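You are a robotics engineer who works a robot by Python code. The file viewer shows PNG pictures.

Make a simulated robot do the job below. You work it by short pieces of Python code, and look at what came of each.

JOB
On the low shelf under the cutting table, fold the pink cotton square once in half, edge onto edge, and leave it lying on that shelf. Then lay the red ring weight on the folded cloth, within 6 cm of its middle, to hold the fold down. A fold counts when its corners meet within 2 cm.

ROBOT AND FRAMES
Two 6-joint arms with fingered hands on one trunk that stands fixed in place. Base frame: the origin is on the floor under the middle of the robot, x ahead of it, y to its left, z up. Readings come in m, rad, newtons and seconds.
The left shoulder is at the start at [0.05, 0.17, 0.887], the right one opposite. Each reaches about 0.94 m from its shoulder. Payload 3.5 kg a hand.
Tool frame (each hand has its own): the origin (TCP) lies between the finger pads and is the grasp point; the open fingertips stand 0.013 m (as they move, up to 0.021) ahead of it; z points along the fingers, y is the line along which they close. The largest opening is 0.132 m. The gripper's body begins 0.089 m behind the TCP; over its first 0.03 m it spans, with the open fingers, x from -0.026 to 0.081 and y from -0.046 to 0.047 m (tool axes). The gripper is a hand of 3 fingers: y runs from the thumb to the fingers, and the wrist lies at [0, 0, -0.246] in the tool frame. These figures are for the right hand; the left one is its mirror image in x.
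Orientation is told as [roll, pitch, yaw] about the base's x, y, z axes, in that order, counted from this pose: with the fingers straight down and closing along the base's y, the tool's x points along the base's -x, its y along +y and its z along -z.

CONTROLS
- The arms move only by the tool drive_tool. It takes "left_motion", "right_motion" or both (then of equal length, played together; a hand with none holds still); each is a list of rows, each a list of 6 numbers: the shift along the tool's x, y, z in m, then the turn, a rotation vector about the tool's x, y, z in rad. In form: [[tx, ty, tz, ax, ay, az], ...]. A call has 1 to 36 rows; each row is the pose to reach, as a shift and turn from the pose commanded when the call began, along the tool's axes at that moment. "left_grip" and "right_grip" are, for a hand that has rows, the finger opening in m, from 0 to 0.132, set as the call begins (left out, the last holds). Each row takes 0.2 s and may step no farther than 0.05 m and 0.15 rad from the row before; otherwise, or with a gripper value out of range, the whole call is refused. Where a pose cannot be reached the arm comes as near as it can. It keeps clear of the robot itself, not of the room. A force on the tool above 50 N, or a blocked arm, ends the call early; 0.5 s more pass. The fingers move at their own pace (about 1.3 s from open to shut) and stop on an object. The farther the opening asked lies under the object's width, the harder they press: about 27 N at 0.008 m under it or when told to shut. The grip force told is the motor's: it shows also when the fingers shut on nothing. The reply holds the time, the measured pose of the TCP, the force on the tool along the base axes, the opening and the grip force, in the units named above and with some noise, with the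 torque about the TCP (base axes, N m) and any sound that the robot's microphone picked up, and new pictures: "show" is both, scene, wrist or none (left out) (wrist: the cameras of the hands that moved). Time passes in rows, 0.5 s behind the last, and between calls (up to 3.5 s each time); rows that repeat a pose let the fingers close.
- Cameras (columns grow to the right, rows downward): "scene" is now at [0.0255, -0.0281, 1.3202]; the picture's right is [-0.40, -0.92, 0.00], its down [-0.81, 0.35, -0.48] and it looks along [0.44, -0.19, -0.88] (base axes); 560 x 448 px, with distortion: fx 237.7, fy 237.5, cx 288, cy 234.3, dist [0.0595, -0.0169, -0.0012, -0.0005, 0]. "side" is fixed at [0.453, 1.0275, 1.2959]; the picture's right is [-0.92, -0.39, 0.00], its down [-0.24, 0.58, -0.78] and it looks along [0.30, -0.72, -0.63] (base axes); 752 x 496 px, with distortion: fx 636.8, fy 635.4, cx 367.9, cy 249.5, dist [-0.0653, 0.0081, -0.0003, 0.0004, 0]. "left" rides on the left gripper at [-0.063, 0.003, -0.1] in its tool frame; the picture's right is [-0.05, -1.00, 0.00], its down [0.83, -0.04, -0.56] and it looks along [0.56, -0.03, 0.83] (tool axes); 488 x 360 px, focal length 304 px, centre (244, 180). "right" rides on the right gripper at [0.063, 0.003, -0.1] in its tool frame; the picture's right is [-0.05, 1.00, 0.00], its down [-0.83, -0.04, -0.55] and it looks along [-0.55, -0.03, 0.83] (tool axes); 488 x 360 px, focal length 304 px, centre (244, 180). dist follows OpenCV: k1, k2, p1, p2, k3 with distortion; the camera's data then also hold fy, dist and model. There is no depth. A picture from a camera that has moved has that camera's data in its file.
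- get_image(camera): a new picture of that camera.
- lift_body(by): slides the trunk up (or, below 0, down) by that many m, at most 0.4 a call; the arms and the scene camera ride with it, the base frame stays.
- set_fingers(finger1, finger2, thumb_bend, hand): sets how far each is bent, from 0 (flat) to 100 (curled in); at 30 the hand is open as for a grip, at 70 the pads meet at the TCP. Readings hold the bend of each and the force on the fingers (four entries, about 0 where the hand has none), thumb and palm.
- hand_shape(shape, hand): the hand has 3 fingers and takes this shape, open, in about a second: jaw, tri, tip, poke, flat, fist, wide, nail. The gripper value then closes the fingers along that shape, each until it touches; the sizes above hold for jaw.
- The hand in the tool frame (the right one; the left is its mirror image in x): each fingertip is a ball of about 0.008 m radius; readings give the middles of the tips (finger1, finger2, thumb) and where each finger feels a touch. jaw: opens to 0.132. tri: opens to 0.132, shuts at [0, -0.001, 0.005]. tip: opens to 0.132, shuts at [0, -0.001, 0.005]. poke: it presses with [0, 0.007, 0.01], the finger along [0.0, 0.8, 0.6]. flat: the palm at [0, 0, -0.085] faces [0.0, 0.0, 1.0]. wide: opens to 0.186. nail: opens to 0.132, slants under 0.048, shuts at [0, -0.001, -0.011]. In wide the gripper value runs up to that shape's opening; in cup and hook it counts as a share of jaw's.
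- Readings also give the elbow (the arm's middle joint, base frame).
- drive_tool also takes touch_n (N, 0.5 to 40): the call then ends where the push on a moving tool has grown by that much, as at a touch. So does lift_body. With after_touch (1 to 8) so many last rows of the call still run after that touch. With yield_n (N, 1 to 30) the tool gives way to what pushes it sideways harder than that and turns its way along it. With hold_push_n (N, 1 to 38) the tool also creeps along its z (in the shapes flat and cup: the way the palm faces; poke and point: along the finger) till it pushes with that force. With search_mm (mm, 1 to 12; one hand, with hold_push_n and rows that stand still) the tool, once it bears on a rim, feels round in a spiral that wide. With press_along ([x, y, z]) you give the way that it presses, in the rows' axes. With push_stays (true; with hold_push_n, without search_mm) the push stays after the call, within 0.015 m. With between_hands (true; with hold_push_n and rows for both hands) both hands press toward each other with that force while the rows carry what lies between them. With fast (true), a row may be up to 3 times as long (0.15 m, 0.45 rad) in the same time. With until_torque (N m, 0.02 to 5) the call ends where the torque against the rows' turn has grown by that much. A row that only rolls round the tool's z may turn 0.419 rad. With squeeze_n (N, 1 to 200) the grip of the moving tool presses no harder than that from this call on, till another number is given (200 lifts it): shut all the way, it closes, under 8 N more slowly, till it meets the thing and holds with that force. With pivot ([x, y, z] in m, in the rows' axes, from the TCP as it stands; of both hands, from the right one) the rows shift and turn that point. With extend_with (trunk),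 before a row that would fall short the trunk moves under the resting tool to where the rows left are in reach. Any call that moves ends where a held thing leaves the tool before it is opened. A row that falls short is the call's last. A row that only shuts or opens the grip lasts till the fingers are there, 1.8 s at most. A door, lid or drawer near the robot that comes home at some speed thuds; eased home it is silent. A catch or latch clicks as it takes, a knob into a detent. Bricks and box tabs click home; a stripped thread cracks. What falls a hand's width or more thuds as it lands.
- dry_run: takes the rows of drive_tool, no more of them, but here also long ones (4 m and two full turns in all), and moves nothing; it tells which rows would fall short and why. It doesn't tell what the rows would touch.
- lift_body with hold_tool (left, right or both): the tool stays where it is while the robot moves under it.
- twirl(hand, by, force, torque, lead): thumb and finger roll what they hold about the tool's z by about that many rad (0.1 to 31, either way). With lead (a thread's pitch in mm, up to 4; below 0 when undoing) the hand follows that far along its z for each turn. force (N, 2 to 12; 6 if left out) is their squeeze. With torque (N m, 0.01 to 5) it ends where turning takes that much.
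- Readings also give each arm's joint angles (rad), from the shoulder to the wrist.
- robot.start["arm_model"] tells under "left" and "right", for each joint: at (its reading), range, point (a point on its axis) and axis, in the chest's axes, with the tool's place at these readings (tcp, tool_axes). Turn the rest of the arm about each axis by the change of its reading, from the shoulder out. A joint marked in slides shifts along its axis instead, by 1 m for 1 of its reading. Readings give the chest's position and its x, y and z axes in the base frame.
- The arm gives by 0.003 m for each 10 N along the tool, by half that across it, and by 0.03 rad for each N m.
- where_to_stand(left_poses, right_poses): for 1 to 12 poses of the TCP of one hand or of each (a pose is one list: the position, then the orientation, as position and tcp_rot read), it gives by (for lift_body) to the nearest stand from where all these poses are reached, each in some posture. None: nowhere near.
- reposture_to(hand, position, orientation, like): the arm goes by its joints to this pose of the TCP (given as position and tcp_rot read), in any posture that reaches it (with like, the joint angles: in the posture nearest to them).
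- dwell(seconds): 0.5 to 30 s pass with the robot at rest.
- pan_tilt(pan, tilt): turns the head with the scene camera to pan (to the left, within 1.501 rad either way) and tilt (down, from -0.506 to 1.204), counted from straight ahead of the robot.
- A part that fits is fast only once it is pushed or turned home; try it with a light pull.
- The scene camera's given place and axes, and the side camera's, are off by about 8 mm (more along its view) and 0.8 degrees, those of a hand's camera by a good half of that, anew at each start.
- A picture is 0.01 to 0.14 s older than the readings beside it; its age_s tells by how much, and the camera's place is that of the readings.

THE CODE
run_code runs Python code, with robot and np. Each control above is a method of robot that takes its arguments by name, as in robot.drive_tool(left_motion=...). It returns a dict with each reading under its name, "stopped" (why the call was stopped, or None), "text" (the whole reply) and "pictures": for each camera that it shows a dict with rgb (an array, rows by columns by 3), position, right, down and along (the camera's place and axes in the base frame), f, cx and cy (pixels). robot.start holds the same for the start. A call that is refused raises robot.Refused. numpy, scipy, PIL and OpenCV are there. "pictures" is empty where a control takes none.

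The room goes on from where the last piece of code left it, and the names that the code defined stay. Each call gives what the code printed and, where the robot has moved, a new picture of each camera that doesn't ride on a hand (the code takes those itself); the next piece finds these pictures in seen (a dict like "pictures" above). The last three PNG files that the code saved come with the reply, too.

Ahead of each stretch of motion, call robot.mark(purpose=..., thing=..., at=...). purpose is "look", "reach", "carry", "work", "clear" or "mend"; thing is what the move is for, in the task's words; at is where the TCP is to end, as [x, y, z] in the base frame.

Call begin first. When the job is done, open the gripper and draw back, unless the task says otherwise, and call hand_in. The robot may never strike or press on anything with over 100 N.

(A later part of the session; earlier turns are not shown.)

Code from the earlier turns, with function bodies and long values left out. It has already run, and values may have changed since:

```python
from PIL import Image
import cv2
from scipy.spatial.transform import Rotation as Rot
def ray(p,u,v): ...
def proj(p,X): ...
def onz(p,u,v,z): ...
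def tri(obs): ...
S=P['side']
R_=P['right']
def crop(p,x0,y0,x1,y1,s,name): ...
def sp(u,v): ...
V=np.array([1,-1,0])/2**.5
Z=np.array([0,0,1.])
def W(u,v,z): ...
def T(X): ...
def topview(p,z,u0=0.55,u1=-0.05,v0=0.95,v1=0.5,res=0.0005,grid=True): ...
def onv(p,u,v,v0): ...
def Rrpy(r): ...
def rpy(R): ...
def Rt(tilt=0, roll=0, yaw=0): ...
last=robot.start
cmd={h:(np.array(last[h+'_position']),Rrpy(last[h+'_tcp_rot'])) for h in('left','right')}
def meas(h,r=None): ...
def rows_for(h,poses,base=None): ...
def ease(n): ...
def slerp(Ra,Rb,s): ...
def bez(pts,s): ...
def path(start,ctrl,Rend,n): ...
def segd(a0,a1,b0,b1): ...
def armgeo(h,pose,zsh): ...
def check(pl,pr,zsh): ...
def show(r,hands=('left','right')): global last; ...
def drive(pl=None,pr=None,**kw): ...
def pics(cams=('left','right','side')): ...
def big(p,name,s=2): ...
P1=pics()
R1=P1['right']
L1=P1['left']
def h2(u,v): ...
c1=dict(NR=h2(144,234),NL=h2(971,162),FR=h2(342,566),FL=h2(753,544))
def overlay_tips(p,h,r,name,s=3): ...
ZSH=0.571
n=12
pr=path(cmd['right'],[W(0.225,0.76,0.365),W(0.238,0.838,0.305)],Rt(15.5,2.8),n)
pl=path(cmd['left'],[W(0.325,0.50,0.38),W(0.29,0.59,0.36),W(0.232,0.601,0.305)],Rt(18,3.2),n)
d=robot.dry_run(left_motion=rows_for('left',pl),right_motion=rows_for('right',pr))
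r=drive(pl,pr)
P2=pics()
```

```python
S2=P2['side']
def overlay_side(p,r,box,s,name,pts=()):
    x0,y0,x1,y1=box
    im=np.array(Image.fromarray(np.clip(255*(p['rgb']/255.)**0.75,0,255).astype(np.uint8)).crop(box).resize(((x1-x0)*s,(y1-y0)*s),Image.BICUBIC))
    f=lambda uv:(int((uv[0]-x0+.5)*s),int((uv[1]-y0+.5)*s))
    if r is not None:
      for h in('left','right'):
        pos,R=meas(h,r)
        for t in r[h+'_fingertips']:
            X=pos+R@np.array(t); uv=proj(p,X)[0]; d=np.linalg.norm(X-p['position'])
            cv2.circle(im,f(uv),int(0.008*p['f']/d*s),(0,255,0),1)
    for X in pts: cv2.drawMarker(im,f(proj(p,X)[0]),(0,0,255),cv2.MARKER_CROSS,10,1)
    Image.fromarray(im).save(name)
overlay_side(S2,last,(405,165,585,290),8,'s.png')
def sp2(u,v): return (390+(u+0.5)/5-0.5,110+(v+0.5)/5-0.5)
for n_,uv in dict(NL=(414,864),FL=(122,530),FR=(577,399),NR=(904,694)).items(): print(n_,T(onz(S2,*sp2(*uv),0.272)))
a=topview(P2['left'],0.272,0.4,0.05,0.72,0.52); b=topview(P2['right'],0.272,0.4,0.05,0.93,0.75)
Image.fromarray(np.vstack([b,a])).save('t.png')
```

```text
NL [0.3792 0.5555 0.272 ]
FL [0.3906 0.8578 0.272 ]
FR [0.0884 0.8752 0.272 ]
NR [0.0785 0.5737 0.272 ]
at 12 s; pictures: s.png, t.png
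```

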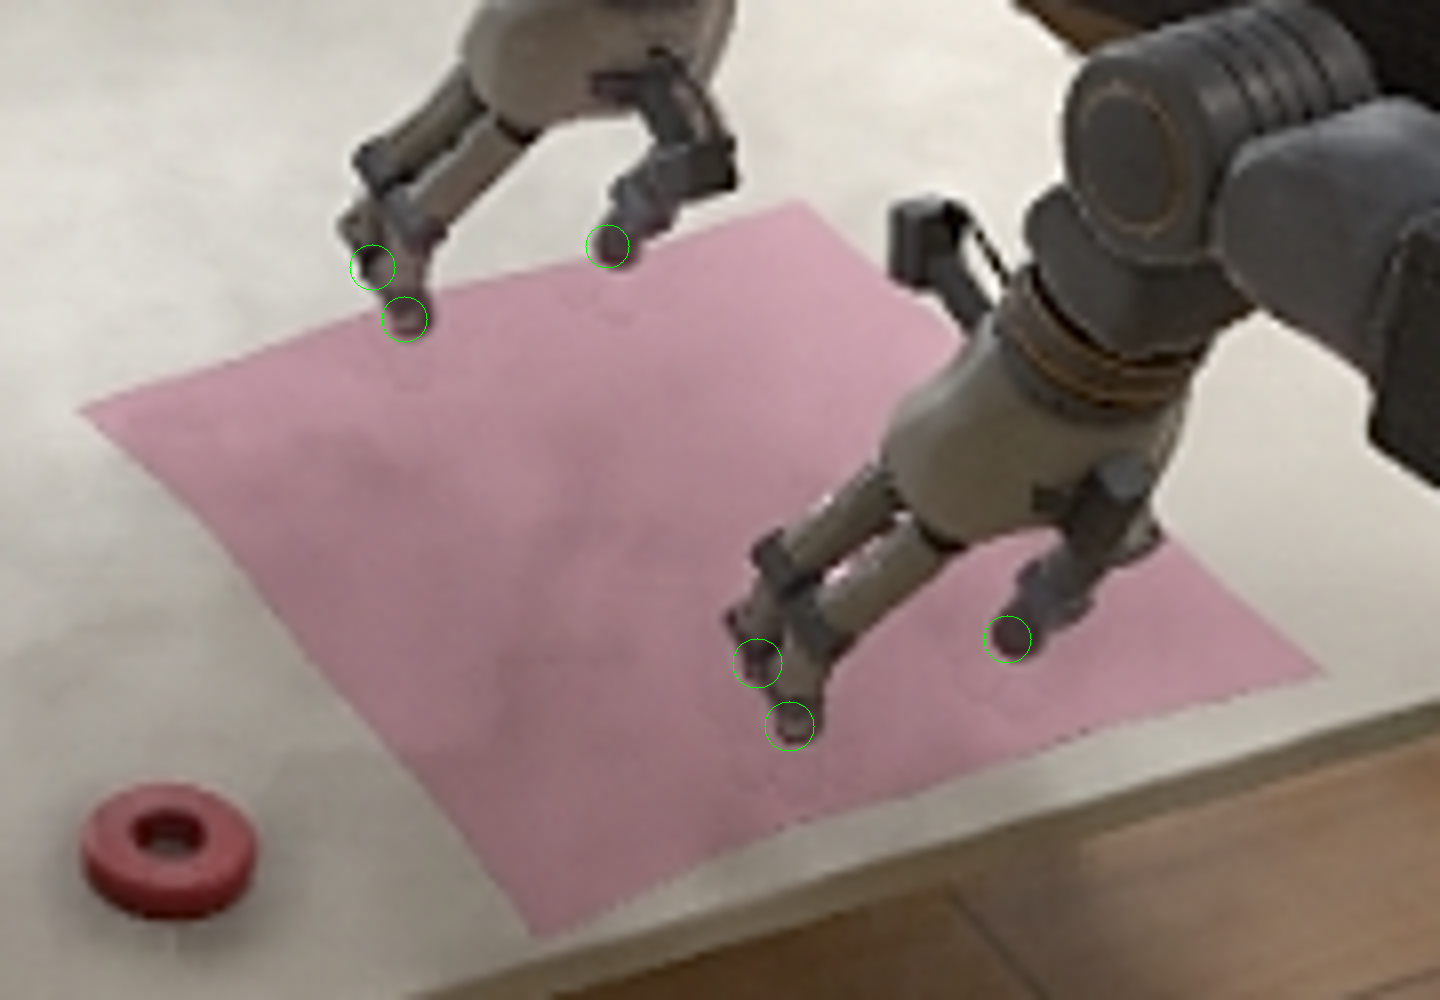

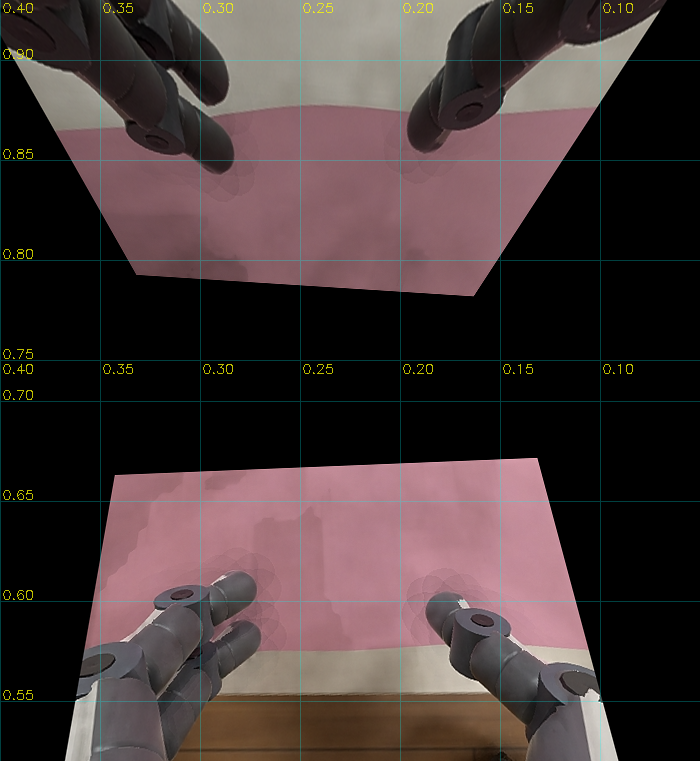

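```python
print('NR',[T(x) if i==0 else x for i,x in enumerate(tri([(R1,*c1['NR']),(R_,*h2(146,190)),(S2,*sp2(904,694))]))])
fr=[0.2,0.4,0.55,0.68,0.8,0.9,1.0]
pl=[(cmd['left'][0]+s*W(0,0,-0.0225),cmd['left'][1]) for s in fr]
pr=[(cmd['right'][0]+W(-0.001,0,0)*min(1,2*s)+W(0,0,-0.0225*s-0.005*min(1,2.5*s)),cmd['right'][1]) for s in fr]
robot.mark(purpose='reach',thing='pink cotton square',at=list(map(float,W(0.239,0.837,0.287))))
cmd0=dict(cmd)
r=drive(pl,pr,touch_n=4); show(r); print(r['text'])
```

```text
NR [array([0.0886, 0.5687, 0.2798]), [0.0034029805581269265, 0.00029871823688458823, 0.0036012595964822116]]
t 13.8 stopped stopped in row 7 (right hand): the force on the tool changed by as much as was asked; the commanded pose now lies on the row's line, as far along as the tool got chest [0.0005, -0.0008, 0.5704]
left uvz [0.2314 0.6013 0.2854] cmd err [0. 0. 0.] roterr [0. 0. 0.] F [-0.7071  0.7071  0.    ] Tq [-0.0212  0.0212  0.03  ] w 0.0705 gf 0.2 ff [0.0, 0.0, 0.1, 0.0, 0.1, 0.1]
    tips [[(0.274), (0.614), (0.2862)], [(0.2747), (0.5923), (0.2775)], [(0.1879), (0.6025), (0.2783)]] tool [[-0.0116, 0.0426, 0.0054], [0.0118, 0.0428, 0.0071], [0.0003, -0.0438, 0.0048]]
right uvz [0.2393 0.8379 0.2854] cmd err [0. 0. 0.] roterr [0. 0. 0.] F [-1.0607 -0.3536  0.4   ] Tq [ 0.     -0.0424 -0.03  ] w 0.0699 gf 0.1 ff [0.1, 0.0, 0.0, 0.0, 0.5, 0.0]
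    tips [[(0.2826), (0.8275), (0.2791)], [(0.283), (0.8505), (0.2863)], [(0.1958), (0.8391), (0.2798)]] tool [[0.0121, 0.043, 0.0052], [-0.012, 0.0437, 0.0044], [0.0, -0.0437, 0.0038]]
time_s: 13.8
left_position: [0.5888, -0.2616, 0.2854]
left_tcp_rot: [0.059, -0.308, -0.804]
left_wrist_force: [0.0, -1.0, 0.0]
left_ft_torque: [0.0, -0.03, 0.03]
left_gripper_width: 0.0705
left_gripper_force: 0.2
left_shape: jaw
left_bend: [49.0, 49.0, 49.0]
left_finger forces: [0.0, 0.0, 0.1, 0.0, 0.1, 0.1]
left_fingertips: [[-0.0116, 0.0426, 0.0054], [0.0118, 0.0428, 0.0071], [0.0003, -0.0438, 0.0048]]
left_joint angles: [-0.684, 1.489, 0.0, 0.195, -0.026, -1.175, 1.468]
left_elbow: [0.4486, -0.1549, 0.5304]
right_position: [0.7617, -0.4233, 0.2854]
right_tcp_rot: [0.046, -0.271, -0.793]
right_wrist_force: [-1.0, -0.5, 0.4]
right_ft_torque: [-0.03, 0.03, -0.03]
right_gripper_width: 0.0699
right_gripper_force: 0.1
right_shape: jaw
right_bend: [49.0, 49.0, 49.0]
right_finger forces: [0.1, 0.0, 0.0, 0.0, 0.5, 0.0]
right_fingertips: [[0.0121, 0.043, 0.0052], [-0.012, 0.0437, 0.0044], [0.0, -0.0437, 0.0038]]
right_touch: [-, -, [0.0057, -0.049, 0.0135]]
right_joint angles: [0.314, 1.501, 0.0, 0.272, -0.087, -1.239, -1.082]
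right_elbow: [0.6137, -0.3518, 0.5289]
left joints allow a turn about the tool's z of: [4.363, -1.396]
right joints allow a turn about the tool's z of: [4.014, -1.92]
trunk travel left (down, up): [-0.057, 0.653]
chest position: [0.0005, -0.0008, 0.5704]
chest axes: [[1.0, 0.0, -0.0011], [0.0, 1.0, 0.0007], [0.0011, -0.0007, 1.0]]
head pan, tilt: [-0.407, 1.068]
stopped in row 7 (right hand): the force on the tool changed by as much as was asked; the commanded pose now lies on the row's line, as far along as the tool got
at 14 s; pictures: scene, side
```

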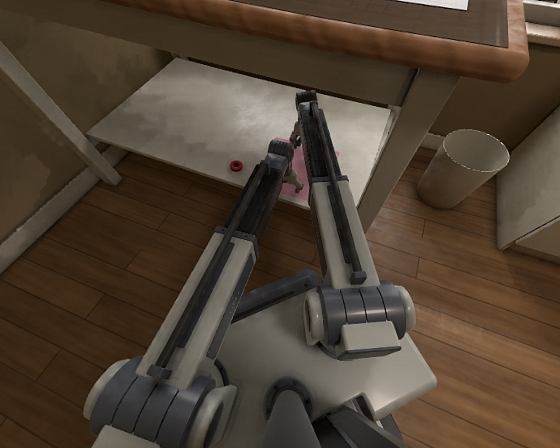

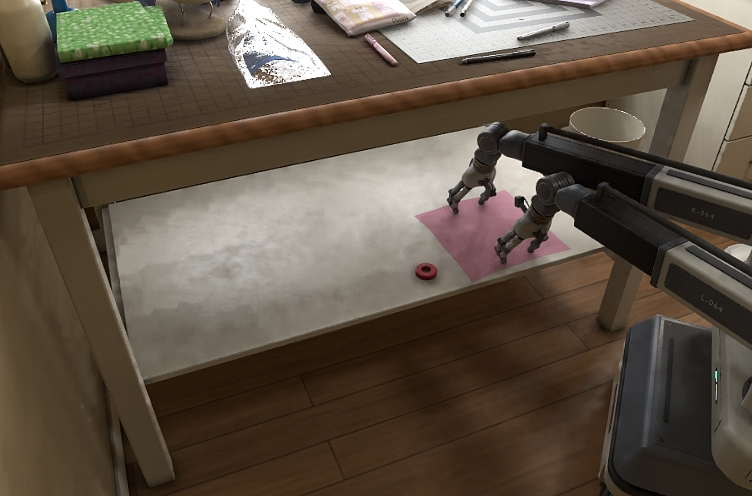

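```python
robot.mark(purpose='work',thing='pink cotton square',at=list(map(float,W(0.239,0.838,0.283))))
z6=[[0.]*6]
r=robot.drive_tool(left_motion=z6*4,right_motion=z6*4,hold_push_n=7)
for h in('left','right'): cmd[h]=meas(h,r)
show(r)
def touch(r):
    for l in r['text'].split('\n'):
        if any(k in l for k in('touch','stopped','push','sound','short','left the')): print(l)
touch(r)
```

```text
t 14.9 stopped None chest [0.0, -0.0005, 0.5706]
left uvz [0.2298 0.6017 0.2837] cmd err [0. 0. 0.] roterr [0. 0. 0.] F [-0.5657 -1.6971  4.7   ] Tq [ 0.0566 -0.0566  0.01  ] w 0.0696 gf 0.0 ff [0.0, 2.6, 0.0, 0.1, 2.4, 0.0]
    tips [[(0.2724), (0.6144), (0.2842)], [(0.2734), (0.5921), (0.2777)], [(0.1852), (0.6031), (0.2777)]] tool [[-0.0116, 0.0426, 0.0054], [0.0117, 0.0432, 0.0048], [-0.0001, -0.0448, 0.004]]
right uvz [0.2391 0.8381 0.2849] cmd err [0. 0. 0.] roterr [0. 0. 0.] F [-0.7071 -0.1414  7.4   ] Tq [ 0.0354 -0.2616 -0.02  ] w 0.0698 gf 0.1 ff [0.9, 0.1, 0.0, 0.1, 6.4, 0.0]
    tips [[(0.2824), (0.8276), (0.2784)], [(0.2829), (0.8506), (0.2856)], [(0.1956), (0.8393), (0.2795)]] tool [[0.0121, 0.043, 0.0052], [-0.012, 0.0437, 0.0044], [0.0, -0.0437, 0.0038]]
left_touch: [-, [0.0162, 0.0441, 0.0141], [0.0053, -0.0493, 0.013]]
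right_touch: [[0.0154, 0.0459, 0.014], -, [0.0055, -0.0487, 0.0131]]
at 15 s; pictures: scene, side
```

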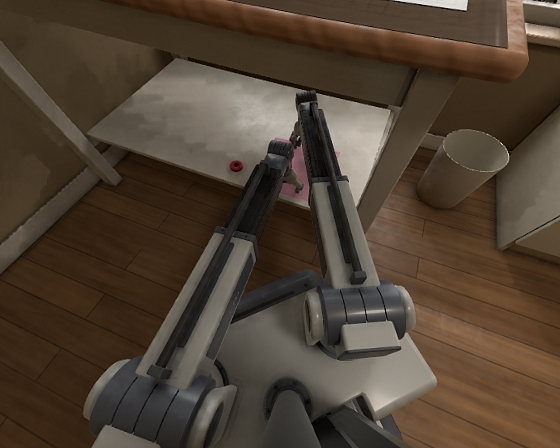

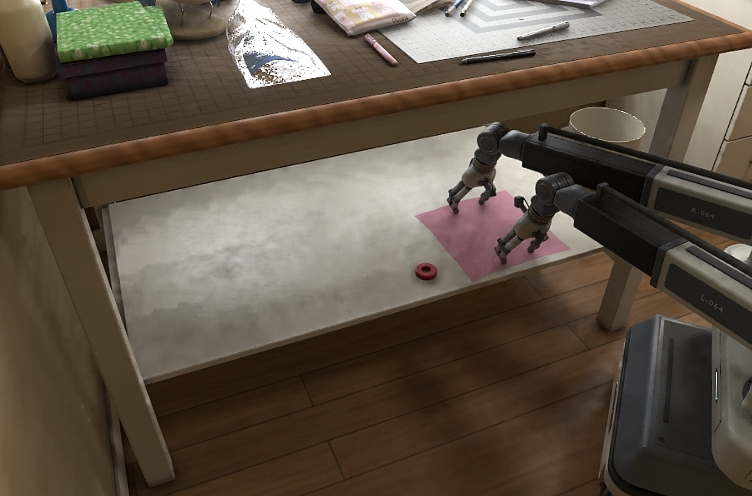

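```python
def roll_rows(h,dphi,n,dz=0,du=0):
    p,R=cmd[h]; piv=p-0.015*Z; out=[]
    for s in np.minimum(1,np.arange(1,n+1)/max(1,n-1)):
        Q=Rot.from_rotvec(V*dphi*s).as_matrix(); out.append((piv+Q@(p-piv)+s*W(du,0,dz),Q@R))
    return out
def pinch_step(w,dl,dr,n=3,F=7):
    r=drive(roll_rows('left',dl,n),roll_rows('right',dr,n),left_grip=w,right_grip=w,hold_push_n=F)
    for h in('left','right'): cmd[h]=meas(h,r)
    show(r); touch(r); print(r['left_tcp_rot'],r['right_tcp_rot']); return r
r=pinch_step(0.056,0.009,0.0)
P3=pics(); big(P3['left'],'l.png'); big(P3['right'],'r.png'); crop(P3['side'],405,165,585,290,7,'s.png')
```

```text
t 16.4 stopped stopped in row 3 (left hand): the held thing left the tool; the commanded pose is now the measured one chest [0.0003, -0.0006, 0.5705]
left uvz [0.2325 0.6023 0.2847] cmd err [0. 0. 0.] roterr [0. 0. 0.] F [1.9799 0.1414 5.2   ] Tq [ 0.0141 -0.1838  0.03  ] w 0.0576 gf 0.0 ff [0.1, 0.0, 0.0, 0.0, 6.0, 0.0]
    tips [[(0.2691), (0.6158), (0.2859)], [(0.2763), (0.5926), (0.2787)], [(0.1986), (0.6035), (0.2795)]] tool [[-0.0126, 0.0366, 0.0052], [0.0118, 0.0434, 0.0053], [-0.0001, -0.0342, 0.0033]]
right uvz [0.2398 0.8379 0.2843] cmd err [0. 0. 0.] roterr [0. 0. 0.] F [-0.8485  0.2828  3.9   ] Tq [0.0141 0.0849 0.03  ] w 0.0547 gf 0.2 ff [2.7, 0.1, 0.0, 0.1, 0.9, 0.0]
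    tips [[(0.2767), (0.8284), (0.2774)], [(0.2747), (0.8514), (0.2844)], [(0.2033), (0.8389), (0.2791)]] tool [[0.0113, 0.0365, 0.006], [-0.0127, 0.0348, 0.0053], [0.0, -0.0367, 0.0034]]
left_touch: [-, -, [0.0046, -0.0381, 0.0123]]
right_touch: [[0.015, 0.0366, 0.0156], -, [0.0046, -0.0392, 0.0141]]
stopped in row 3 (left hand): the held thing left the tool; the commanded pose is now the measured one
[0.065, -0.314, -0.803] [0.054, -0.269, -0.796]
at 16 s; pictures: scene, side, l.png, r.png, s.png
```

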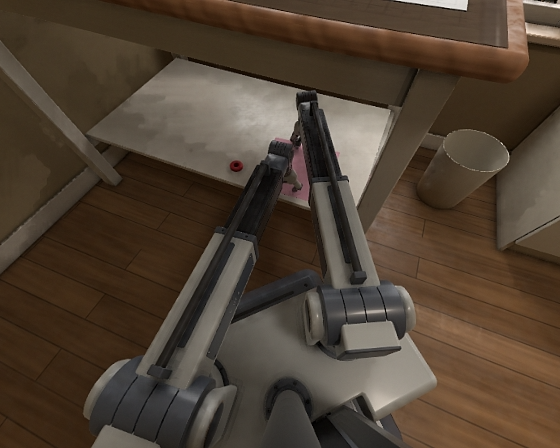

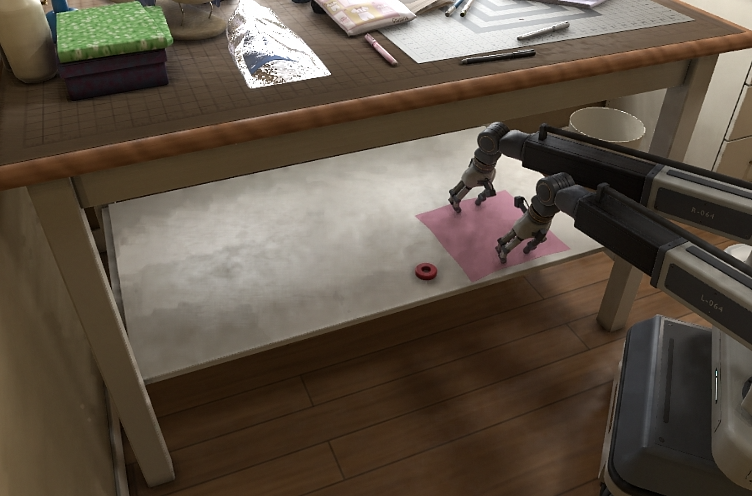

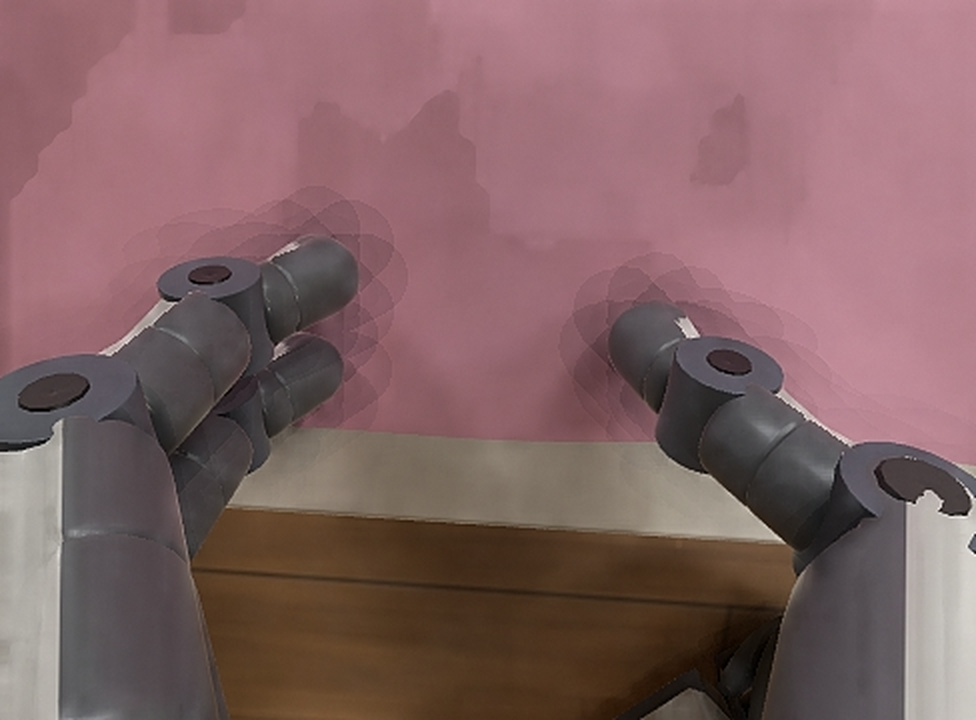

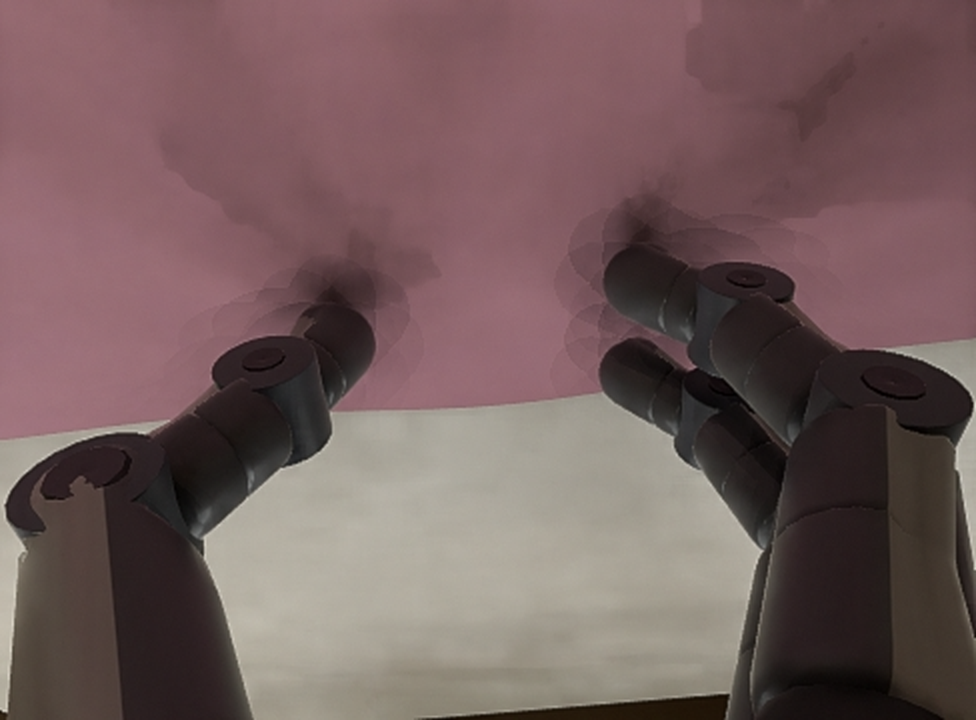

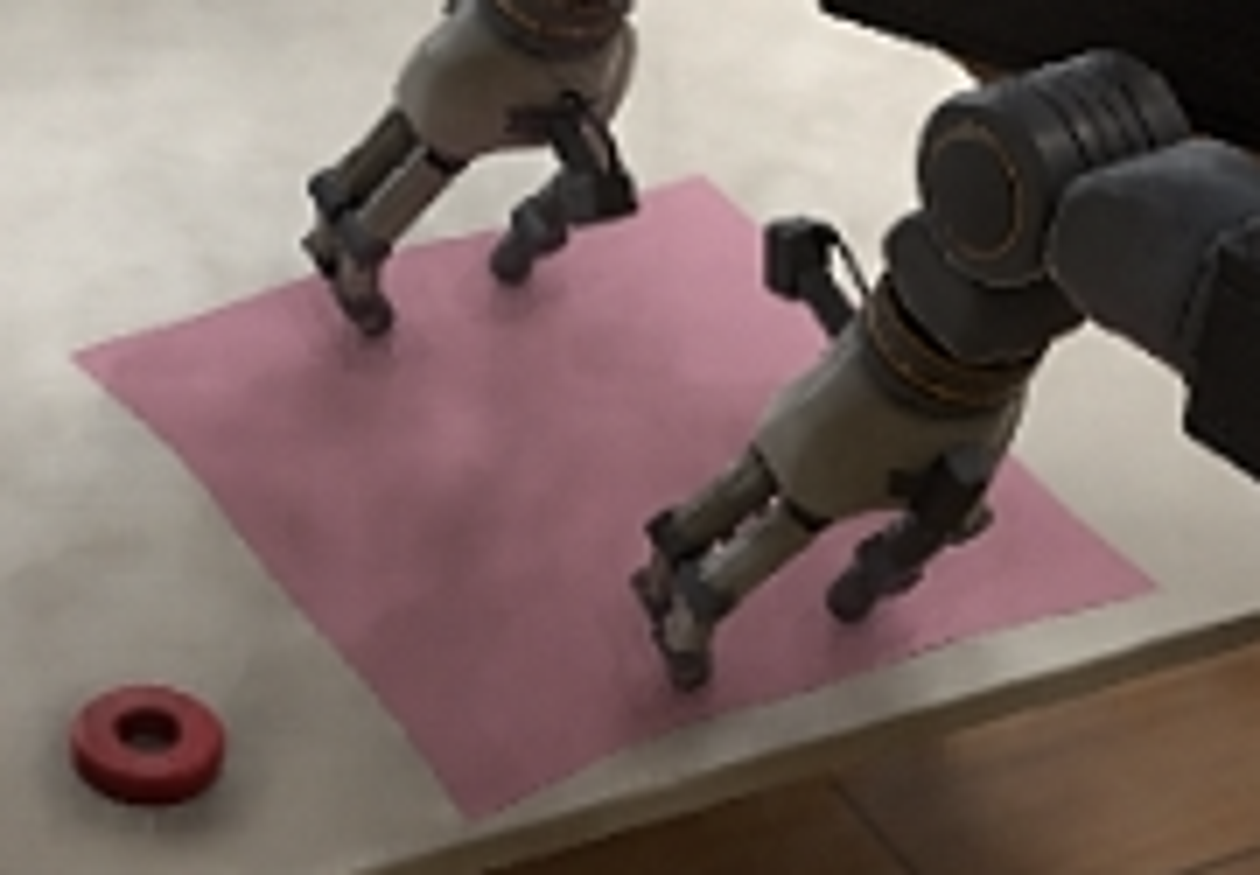

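```python
def avgpic(c,n=4):
    ps=[robot.get_image(camera=c)['pictures'][c] for _ in range(n)]
    p=dict(ps[-1]); p['rgb']=np.mean([q['rgb'] for q in ps],0).astype(np.uint8); return p
def pinkness(im):
    im=im.astype(float); return (im[...,0]-im[...,1])/(im.sum(-1)/3+5)
a=pinkness(topview(P2['side'],0.270,0.45,0.03,0.92,0.52,grid=False)); b=pinkness(topview(P3['side'],0.270,0.45,0.03,0.92,0.52,grid=False))
Image.fromarray(np.clip(np.dstack([a,b,b])*700,0,255).astype(np.uint8)).save('d.png')
a=topview(P3['left'],0.269,0.4,0.05,0.72,0.52); b=topview(P3['right'],0.269,0.4,0.05,0.93,0.75)
c=topview(P2['left'],0.269,0.4,0.05,0.72,0.52); d=topview(P2['right'],0.269,0.4,0.05,0.93,0.75)
Image.fromarray(np.hstack([np.vstack([d,c]),np.vstack([b,a])])).save('t.png')
print(last['text'])
```

```text
time_s: 16.4
left_position: [0.5903, -0.2615, 0.2847]
left_tcp_rot: [0.065, -0.314, -0.803]
left_wrist_force: [1.5, 1.3, 5.2]
left_ft_torque: [-0.12, 0.14, 0.03]
left_gripper_width: 0.0576
left_gripper_force: 0.0
left_shape: jaw
left_bend: [53.0, 49.0, 54.0]
left_finger forces: [0.1, 0.0, 0.0, 0.0, 6.0, 0.0]
left_fingertips: [[-0.0126, 0.0366, 0.0052], [0.0118, 0.0434, 0.0053], [-0.0001, -0.0342, 0.0033]]
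left_touch: [-, -, [0.0046, -0.0381, 0.0123]]
left_joint angles: [-0.682, 1.485, 0.0, 0.195, -0.03, -1.166, 1.466]
left_elbow: [0.4483, -0.1573, 0.527]
right_position: [0.762, -0.4229, 0.2843]
right_tcp_rot: [0.054, -0.269, -0.796]
right_wrist_force: [-0.4, -0.8, 3.9]
right_ft_torque: [0.07, -0.05, 0.03]
right_gripper_width: 0.0547
right_gripper_force: 0.2
right_shape: jaw
right_bend: [53.0, 53.0, 53.0]
right_finger forces: [2.7, 0.1, 0.0, 0.1, 0.9, 0.0]
right_fingertips: [[0.0113, 0.0365, 0.006], [-0.0127, 0.0348, 0.0053], [0.0, -0.0367, 0.0034]]
right_touch: [[0.015, 0.0366, 0.0156], -, [0.0046, -0.0392, 0.0141]]
right_joint angles: [0.316, 1.501, 0.0, 0.272, -0.079, -1.239, -1.084]
right_elbow: [0.6096, -0.3527, 0.5296]
left joints allow a turn about the tool's z of: [4.363, -1.396]
right joints allow a turn about the tool's z of: [4.014, -1.92]
trunk travel left (down, up): [-0.056, 0.654]
chest position: [0.0003, -0.0006, 0.5705]
chest axes: [[1.0, 0.0, -0.0005], [0.0, 1.0, 0.0004], [0.0005, -0.0004, 1.0]]
head pan, tilt: [-0.407, 1.068]
stopped in row 3 (left hand): the held thing left the tool; the commanded pose is now the measured one
at 16 s; pictures: d.png, t.png
```

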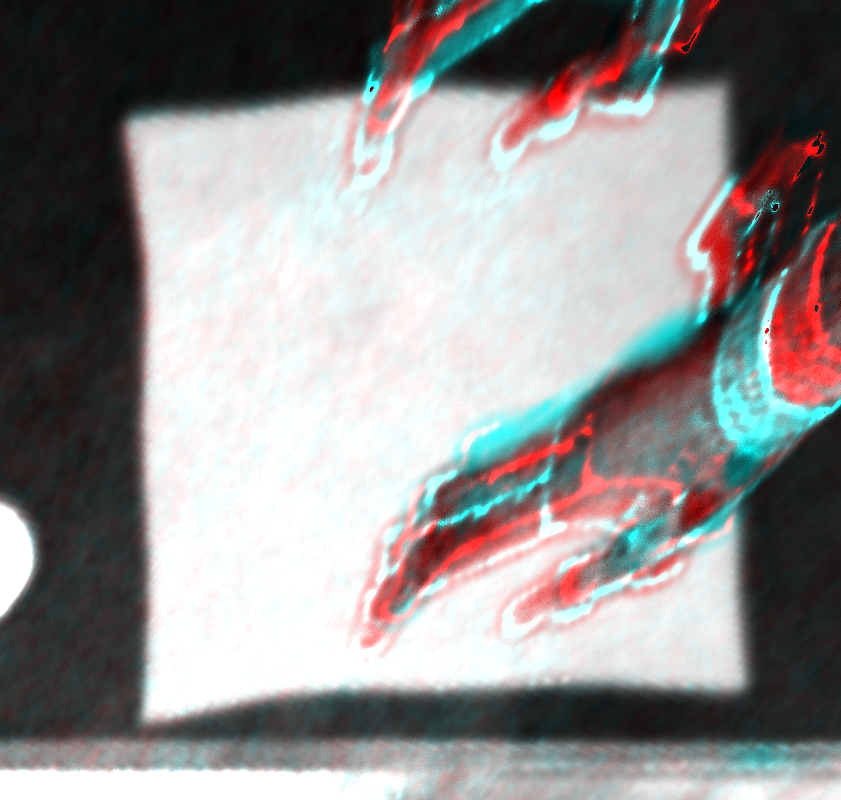

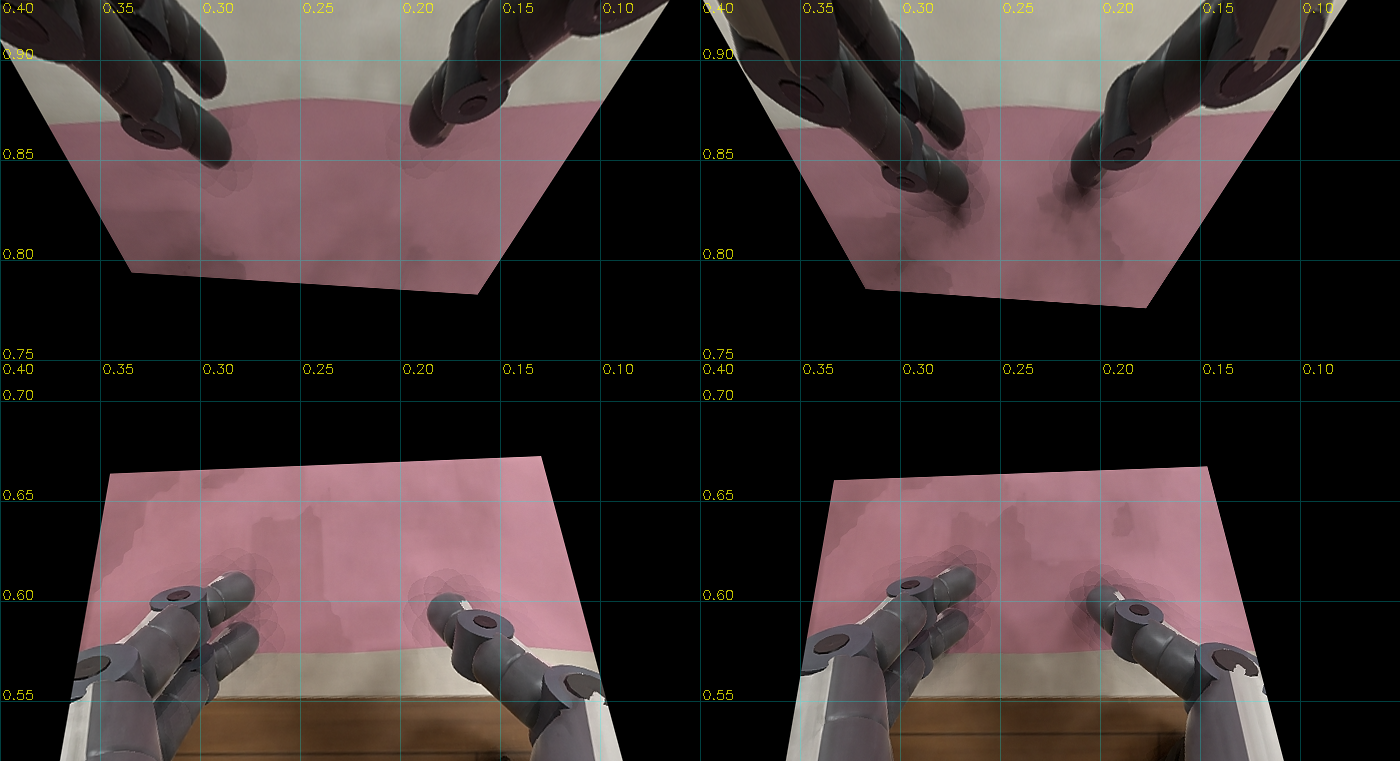

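```python
r=drive(roll_rows('left',0.02,10),roll_rows('right',0.025,10),left_grip=0.0,right_grip=0.0,hold_push_n=8,squeeze_n=7)
for h in('left','right'): cmd[h]=meas(h,r)
show(r); touch(r); print(r['left_tcp_rot'],r['right_tcp_rot'])
P4=pics(); big(P4['left'],'l.png'); big(P4['right'],'r.png'); crop(P4['side'],405,165,585,290,7,'s.png')
```

```text
t 18.9 stopped None chest [-0.0001, -0.0005, 0.5706]
left uvz [0.2337 0.6025 0.2852] cmd err [0. 0. 0.] roterr [0. 0. 0.] F [ 2.687  -0.8485  8.9   ] Tq [ 0.1131  0.2404 -0.03  ] w 0.0006 gf 3.3 ff [0.1, 9.7, 0.0, 0.0, 0.1, 0.0]
    tips [[(0.2378), (0.6157), (0.2851)], [(0.251), (0.5933), (0.2768)], [(0.2249), (0.6036), (0.2788)]] tool [[-0.0124, 0.0041, 0.0045], [0.0119, 0.0164, 0.0066], [0.0007, -0.0093, 0.0056]]
right uvz [0.2379 0.8387 0.2856] cmd err [0. 0. 0.] roterr [0. 0. 0.] F [-2.7577 -0.6364  8.8   ] Tq [ 0.0424 -0.2828 -0.03  ] w 0.0131 gf 0.0 ff [0.1, 0.0, 0.0, 0.0, 8.9, 0.0]
    tips [[(0.251), (0.8285), (0.2788)], [(0.2419), (0.8515), (0.2839)], [(0.2162), (0.8396), (0.2793)]] tool [[0.0118, 0.0126, 0.0047], [-0.0118, 0.0038, 0.0053], [0.0005, -0.0221, 0.0048]]
left_touch: [-, [0.0159, 0.0167, 0.0151], -]
right_touch: [-, -, [0.0047, -0.0246, 0.0142]]
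[0.097, -0.313, -0.816] [0.071, -0.267, -0.798]
at 19 s; pictures: scene, side, l.png, r.png, s.png
```

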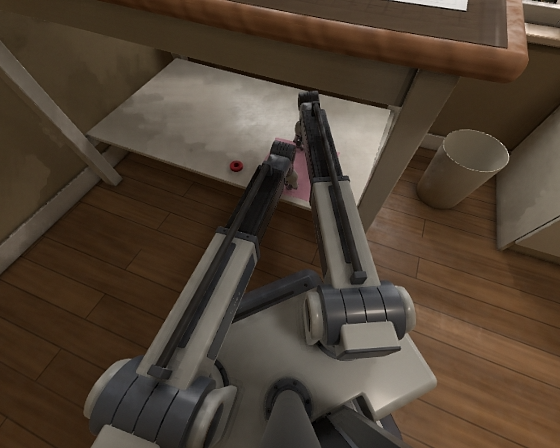

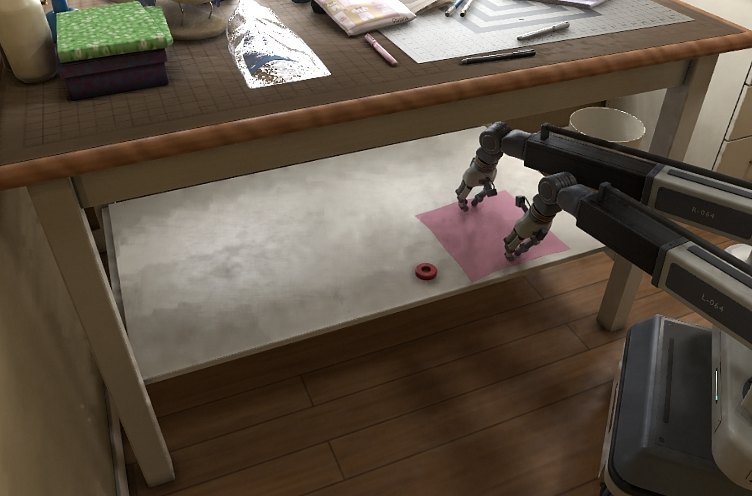

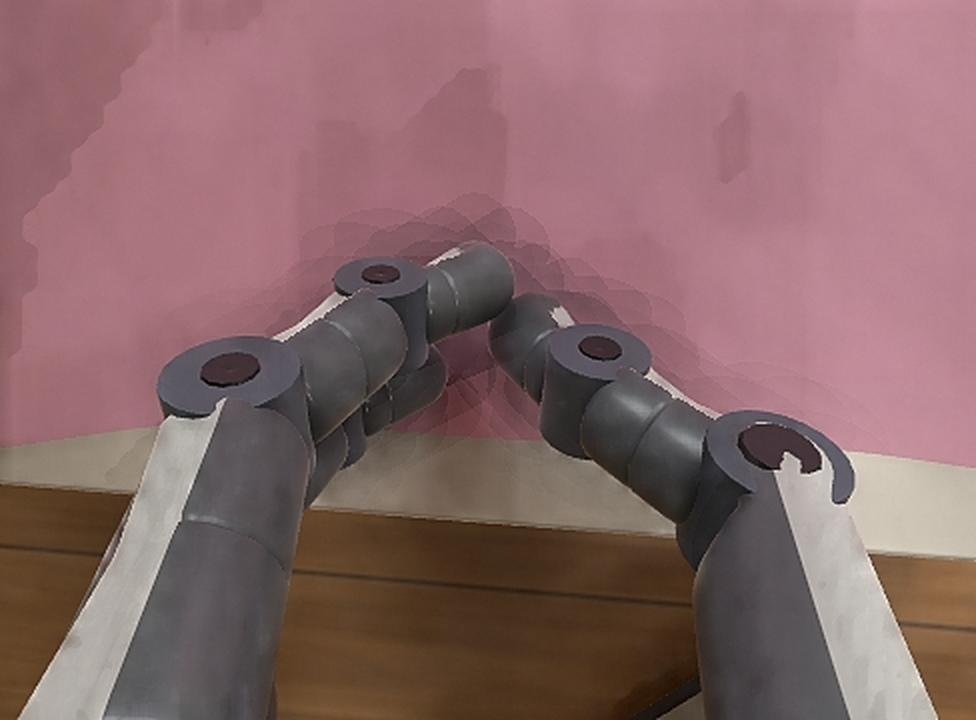

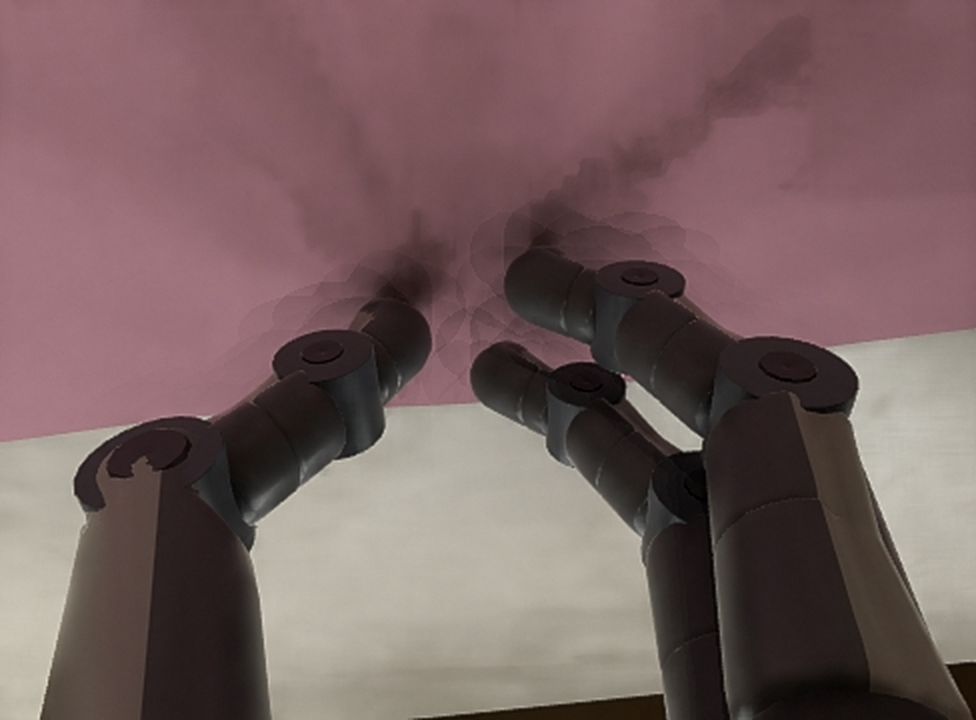

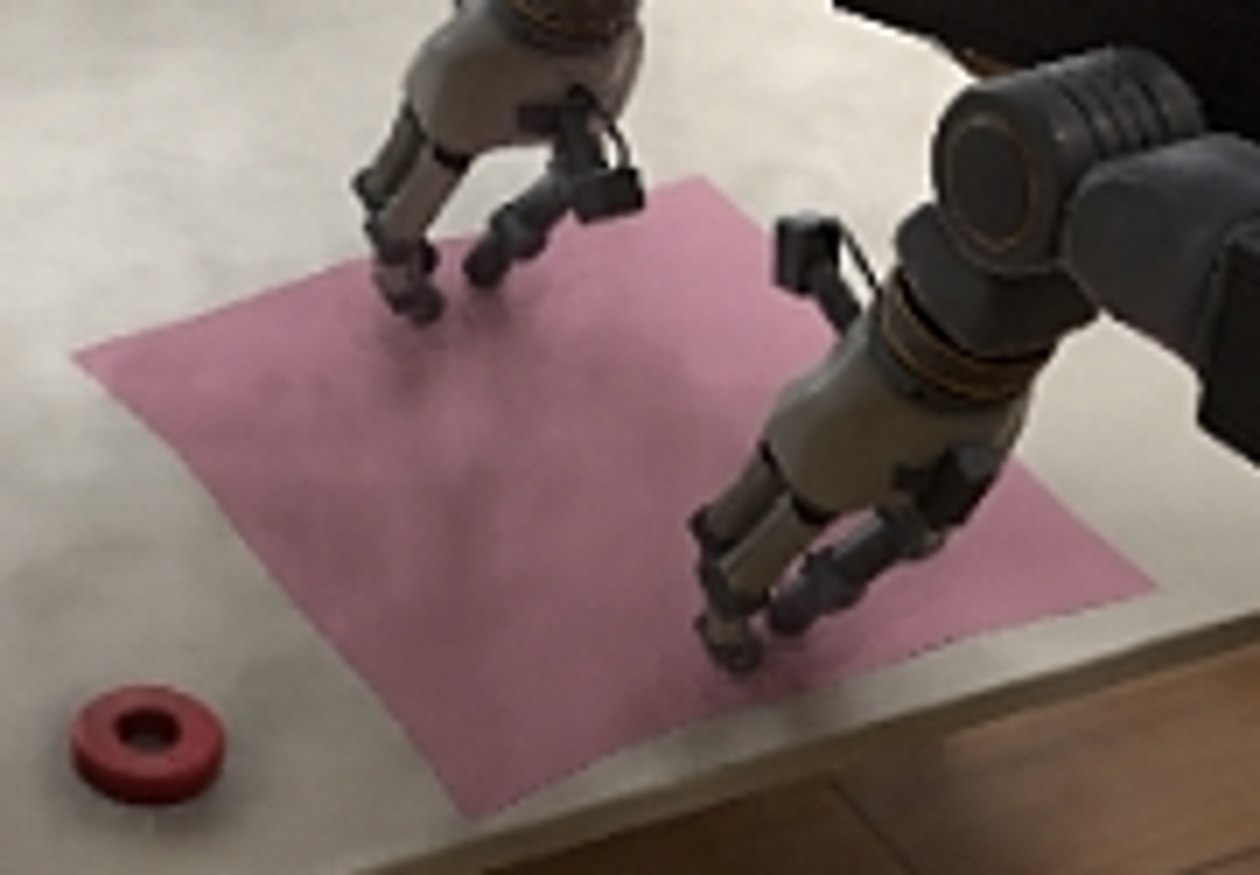

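```python
robot.mark(purpose='mend',thing='pink cotton square',at=list(map(float,cmd['right'][0]+W(0,-0.012,0))))
n=5
pl=[(cmd['left'][0]+W(0,-0.012*s,0),cmd['left'][1]) for s in np.arange(1,n+1)/n]
pr=[(cmd['right'][0]+W(0,-0.012*s,0),cmd['right'][1]) for s in np.arange(1,n+1)/n]
r=drive(pl,pr,hold_push_n=6)
for h in('left','right'): cmd[h]=meas(h,r)
show(r); touch(r)
P5=pics(); big(P5['left'],'l.png'); big(P5['right'],'r.png')
def diffview(Pa,Pb,name='d.png'):
    a=pinkness(topview(Pa['side'],0.270,0.50,0.0,0.92,0.48,grid=False)); b=pinkness(topview(Pb['side'],0.270,0.50,0.0,0.92,0.48,grid=False))
    Image.fromarray(np.clip(np.dstack([a,b,b])*700,0,255).astype(np.uint8)).save(name)
diffview(P4,P5)
```

```text
t 20.6 stopped None chest [0.0, -0.0006, 0.5706]
left uvz [0.2316 0.5918 0.2826] cmd err [0. 0. 0.] roterr [0. 0. 0.] F [0.     2.9698 7.4   ] Tq [ 0.0212  0.0636 -0.04  ] w 0.0 gf 7.0 ff [0.0, 7.6, 0.1, 0.0, 0.1, 0.0]
    tips [[(0.2332), (0.6049), (0.2823)], [(0.2387), (0.5816), (0.2772)], [(0.2271), (0.5924), (0.2794)]] tool [[-0.0123, 0.0016, 0.0045], [0.0116, 0.0065, 0.0025], [0.0003, -0.0048, 0.0028]]
right uvz [0.2408 0.8268 0.2859] cmd err [0. 0. 0.] roterr [0. 0. 0.] F [1.4142 2.8284 8.9   ] Tq [ 0.0424  0.0566 -0.06  ] w 0.0 gf 7.1 ff [12.1, 0.0, 0.1, 0.0, 0.1, 0.1]
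    tips [[(0.2423), (0.8159), (0.2781)], [(0.2421), (0.8399), (0.283)], [(0.2369), (0.8274), (0.281)]] tool [[0.0126, 0.001, 0.0047], [-0.0118, 0.001, 0.0064], [0.0007, -0.0043, 0.0046]]
left_touch: [-, [0.016, 0.0037, 0.0107], -]
right_touch: [[0.0125, -0.0019, 0.0117], -, -]
at 22 s; pictures: scene, side, l.png, r.png, d.png
```

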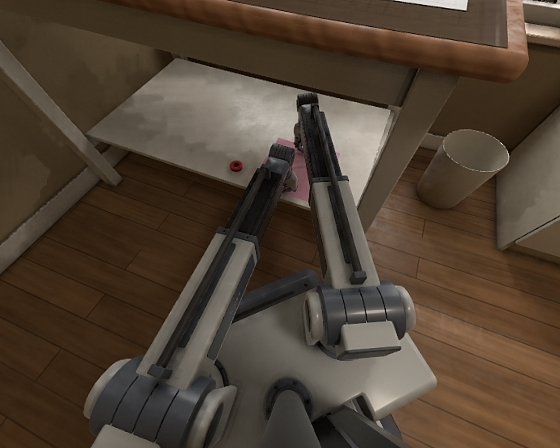

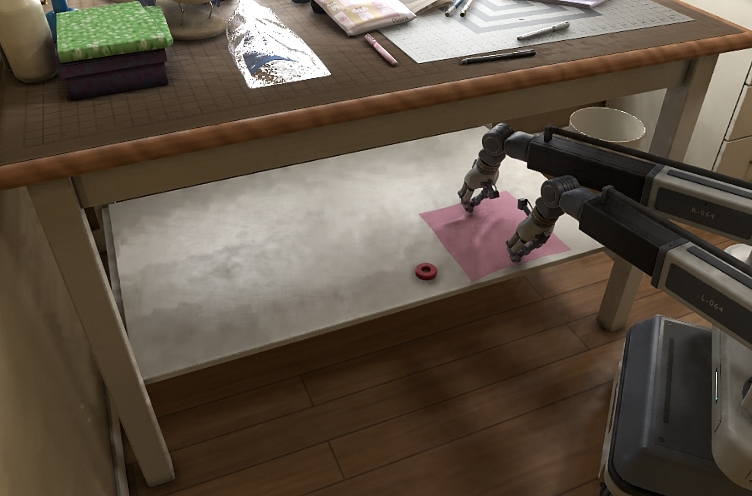

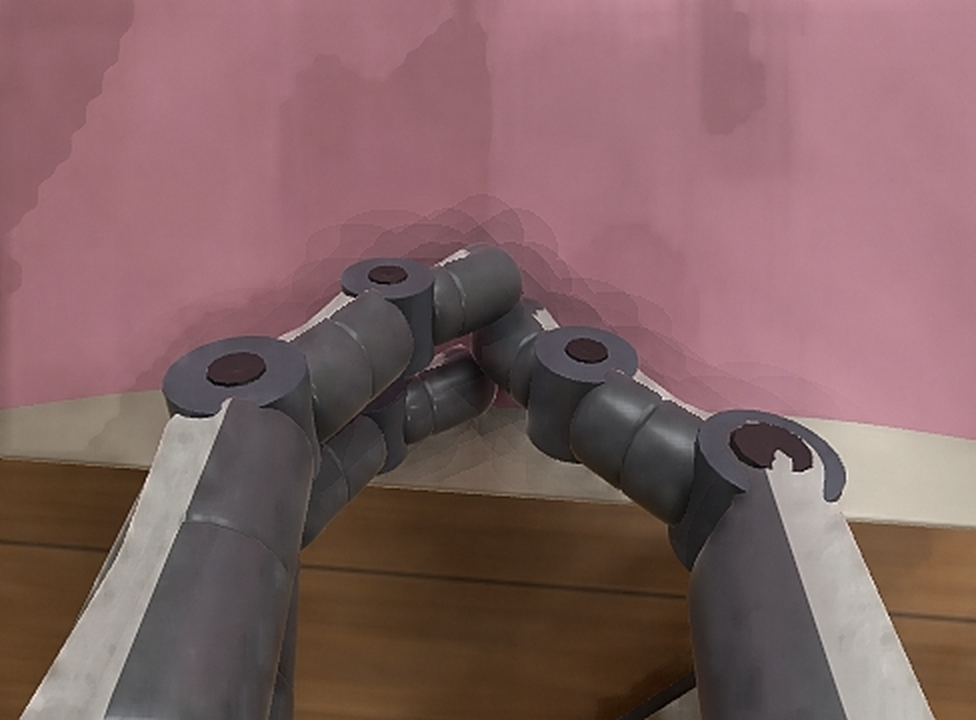

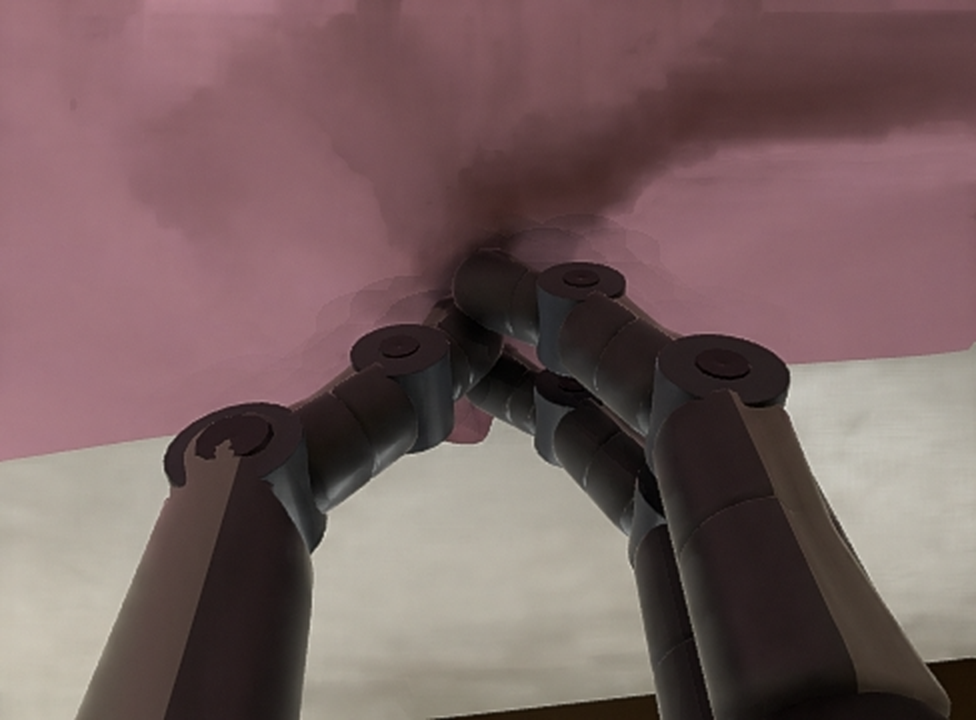

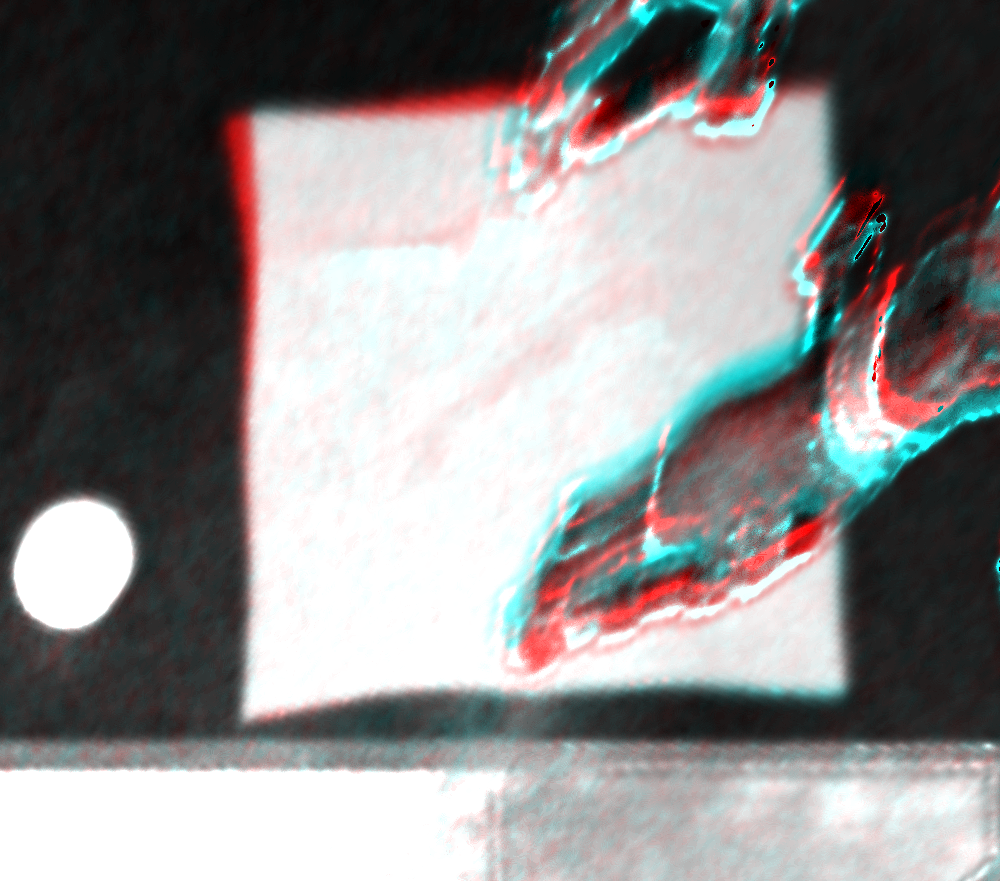

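```python
A=avgpic('side'); crop(A,405,165,585,290,7,'s.png')
def gcrop(p,box,s,name,g=0.6):
    im=np.clip(255*(p['rgb']/255.)**g,0,255).astype(np.uint8)
    x0,y0,x1,y1=box; Image.fromarray(im).crop(box).resize(((x1-x0)*s,(y1-y0)*s),Image.BICUBIC).save(name)
gcrop(avgpic('right'),(140,60,360,260),5,'r.png'); gcrop(avgpic('left'),(140,80,360,260),5,'l.png',0.8)
```

```text
at 28 s; pictures: s.png, r.png, l.png
```

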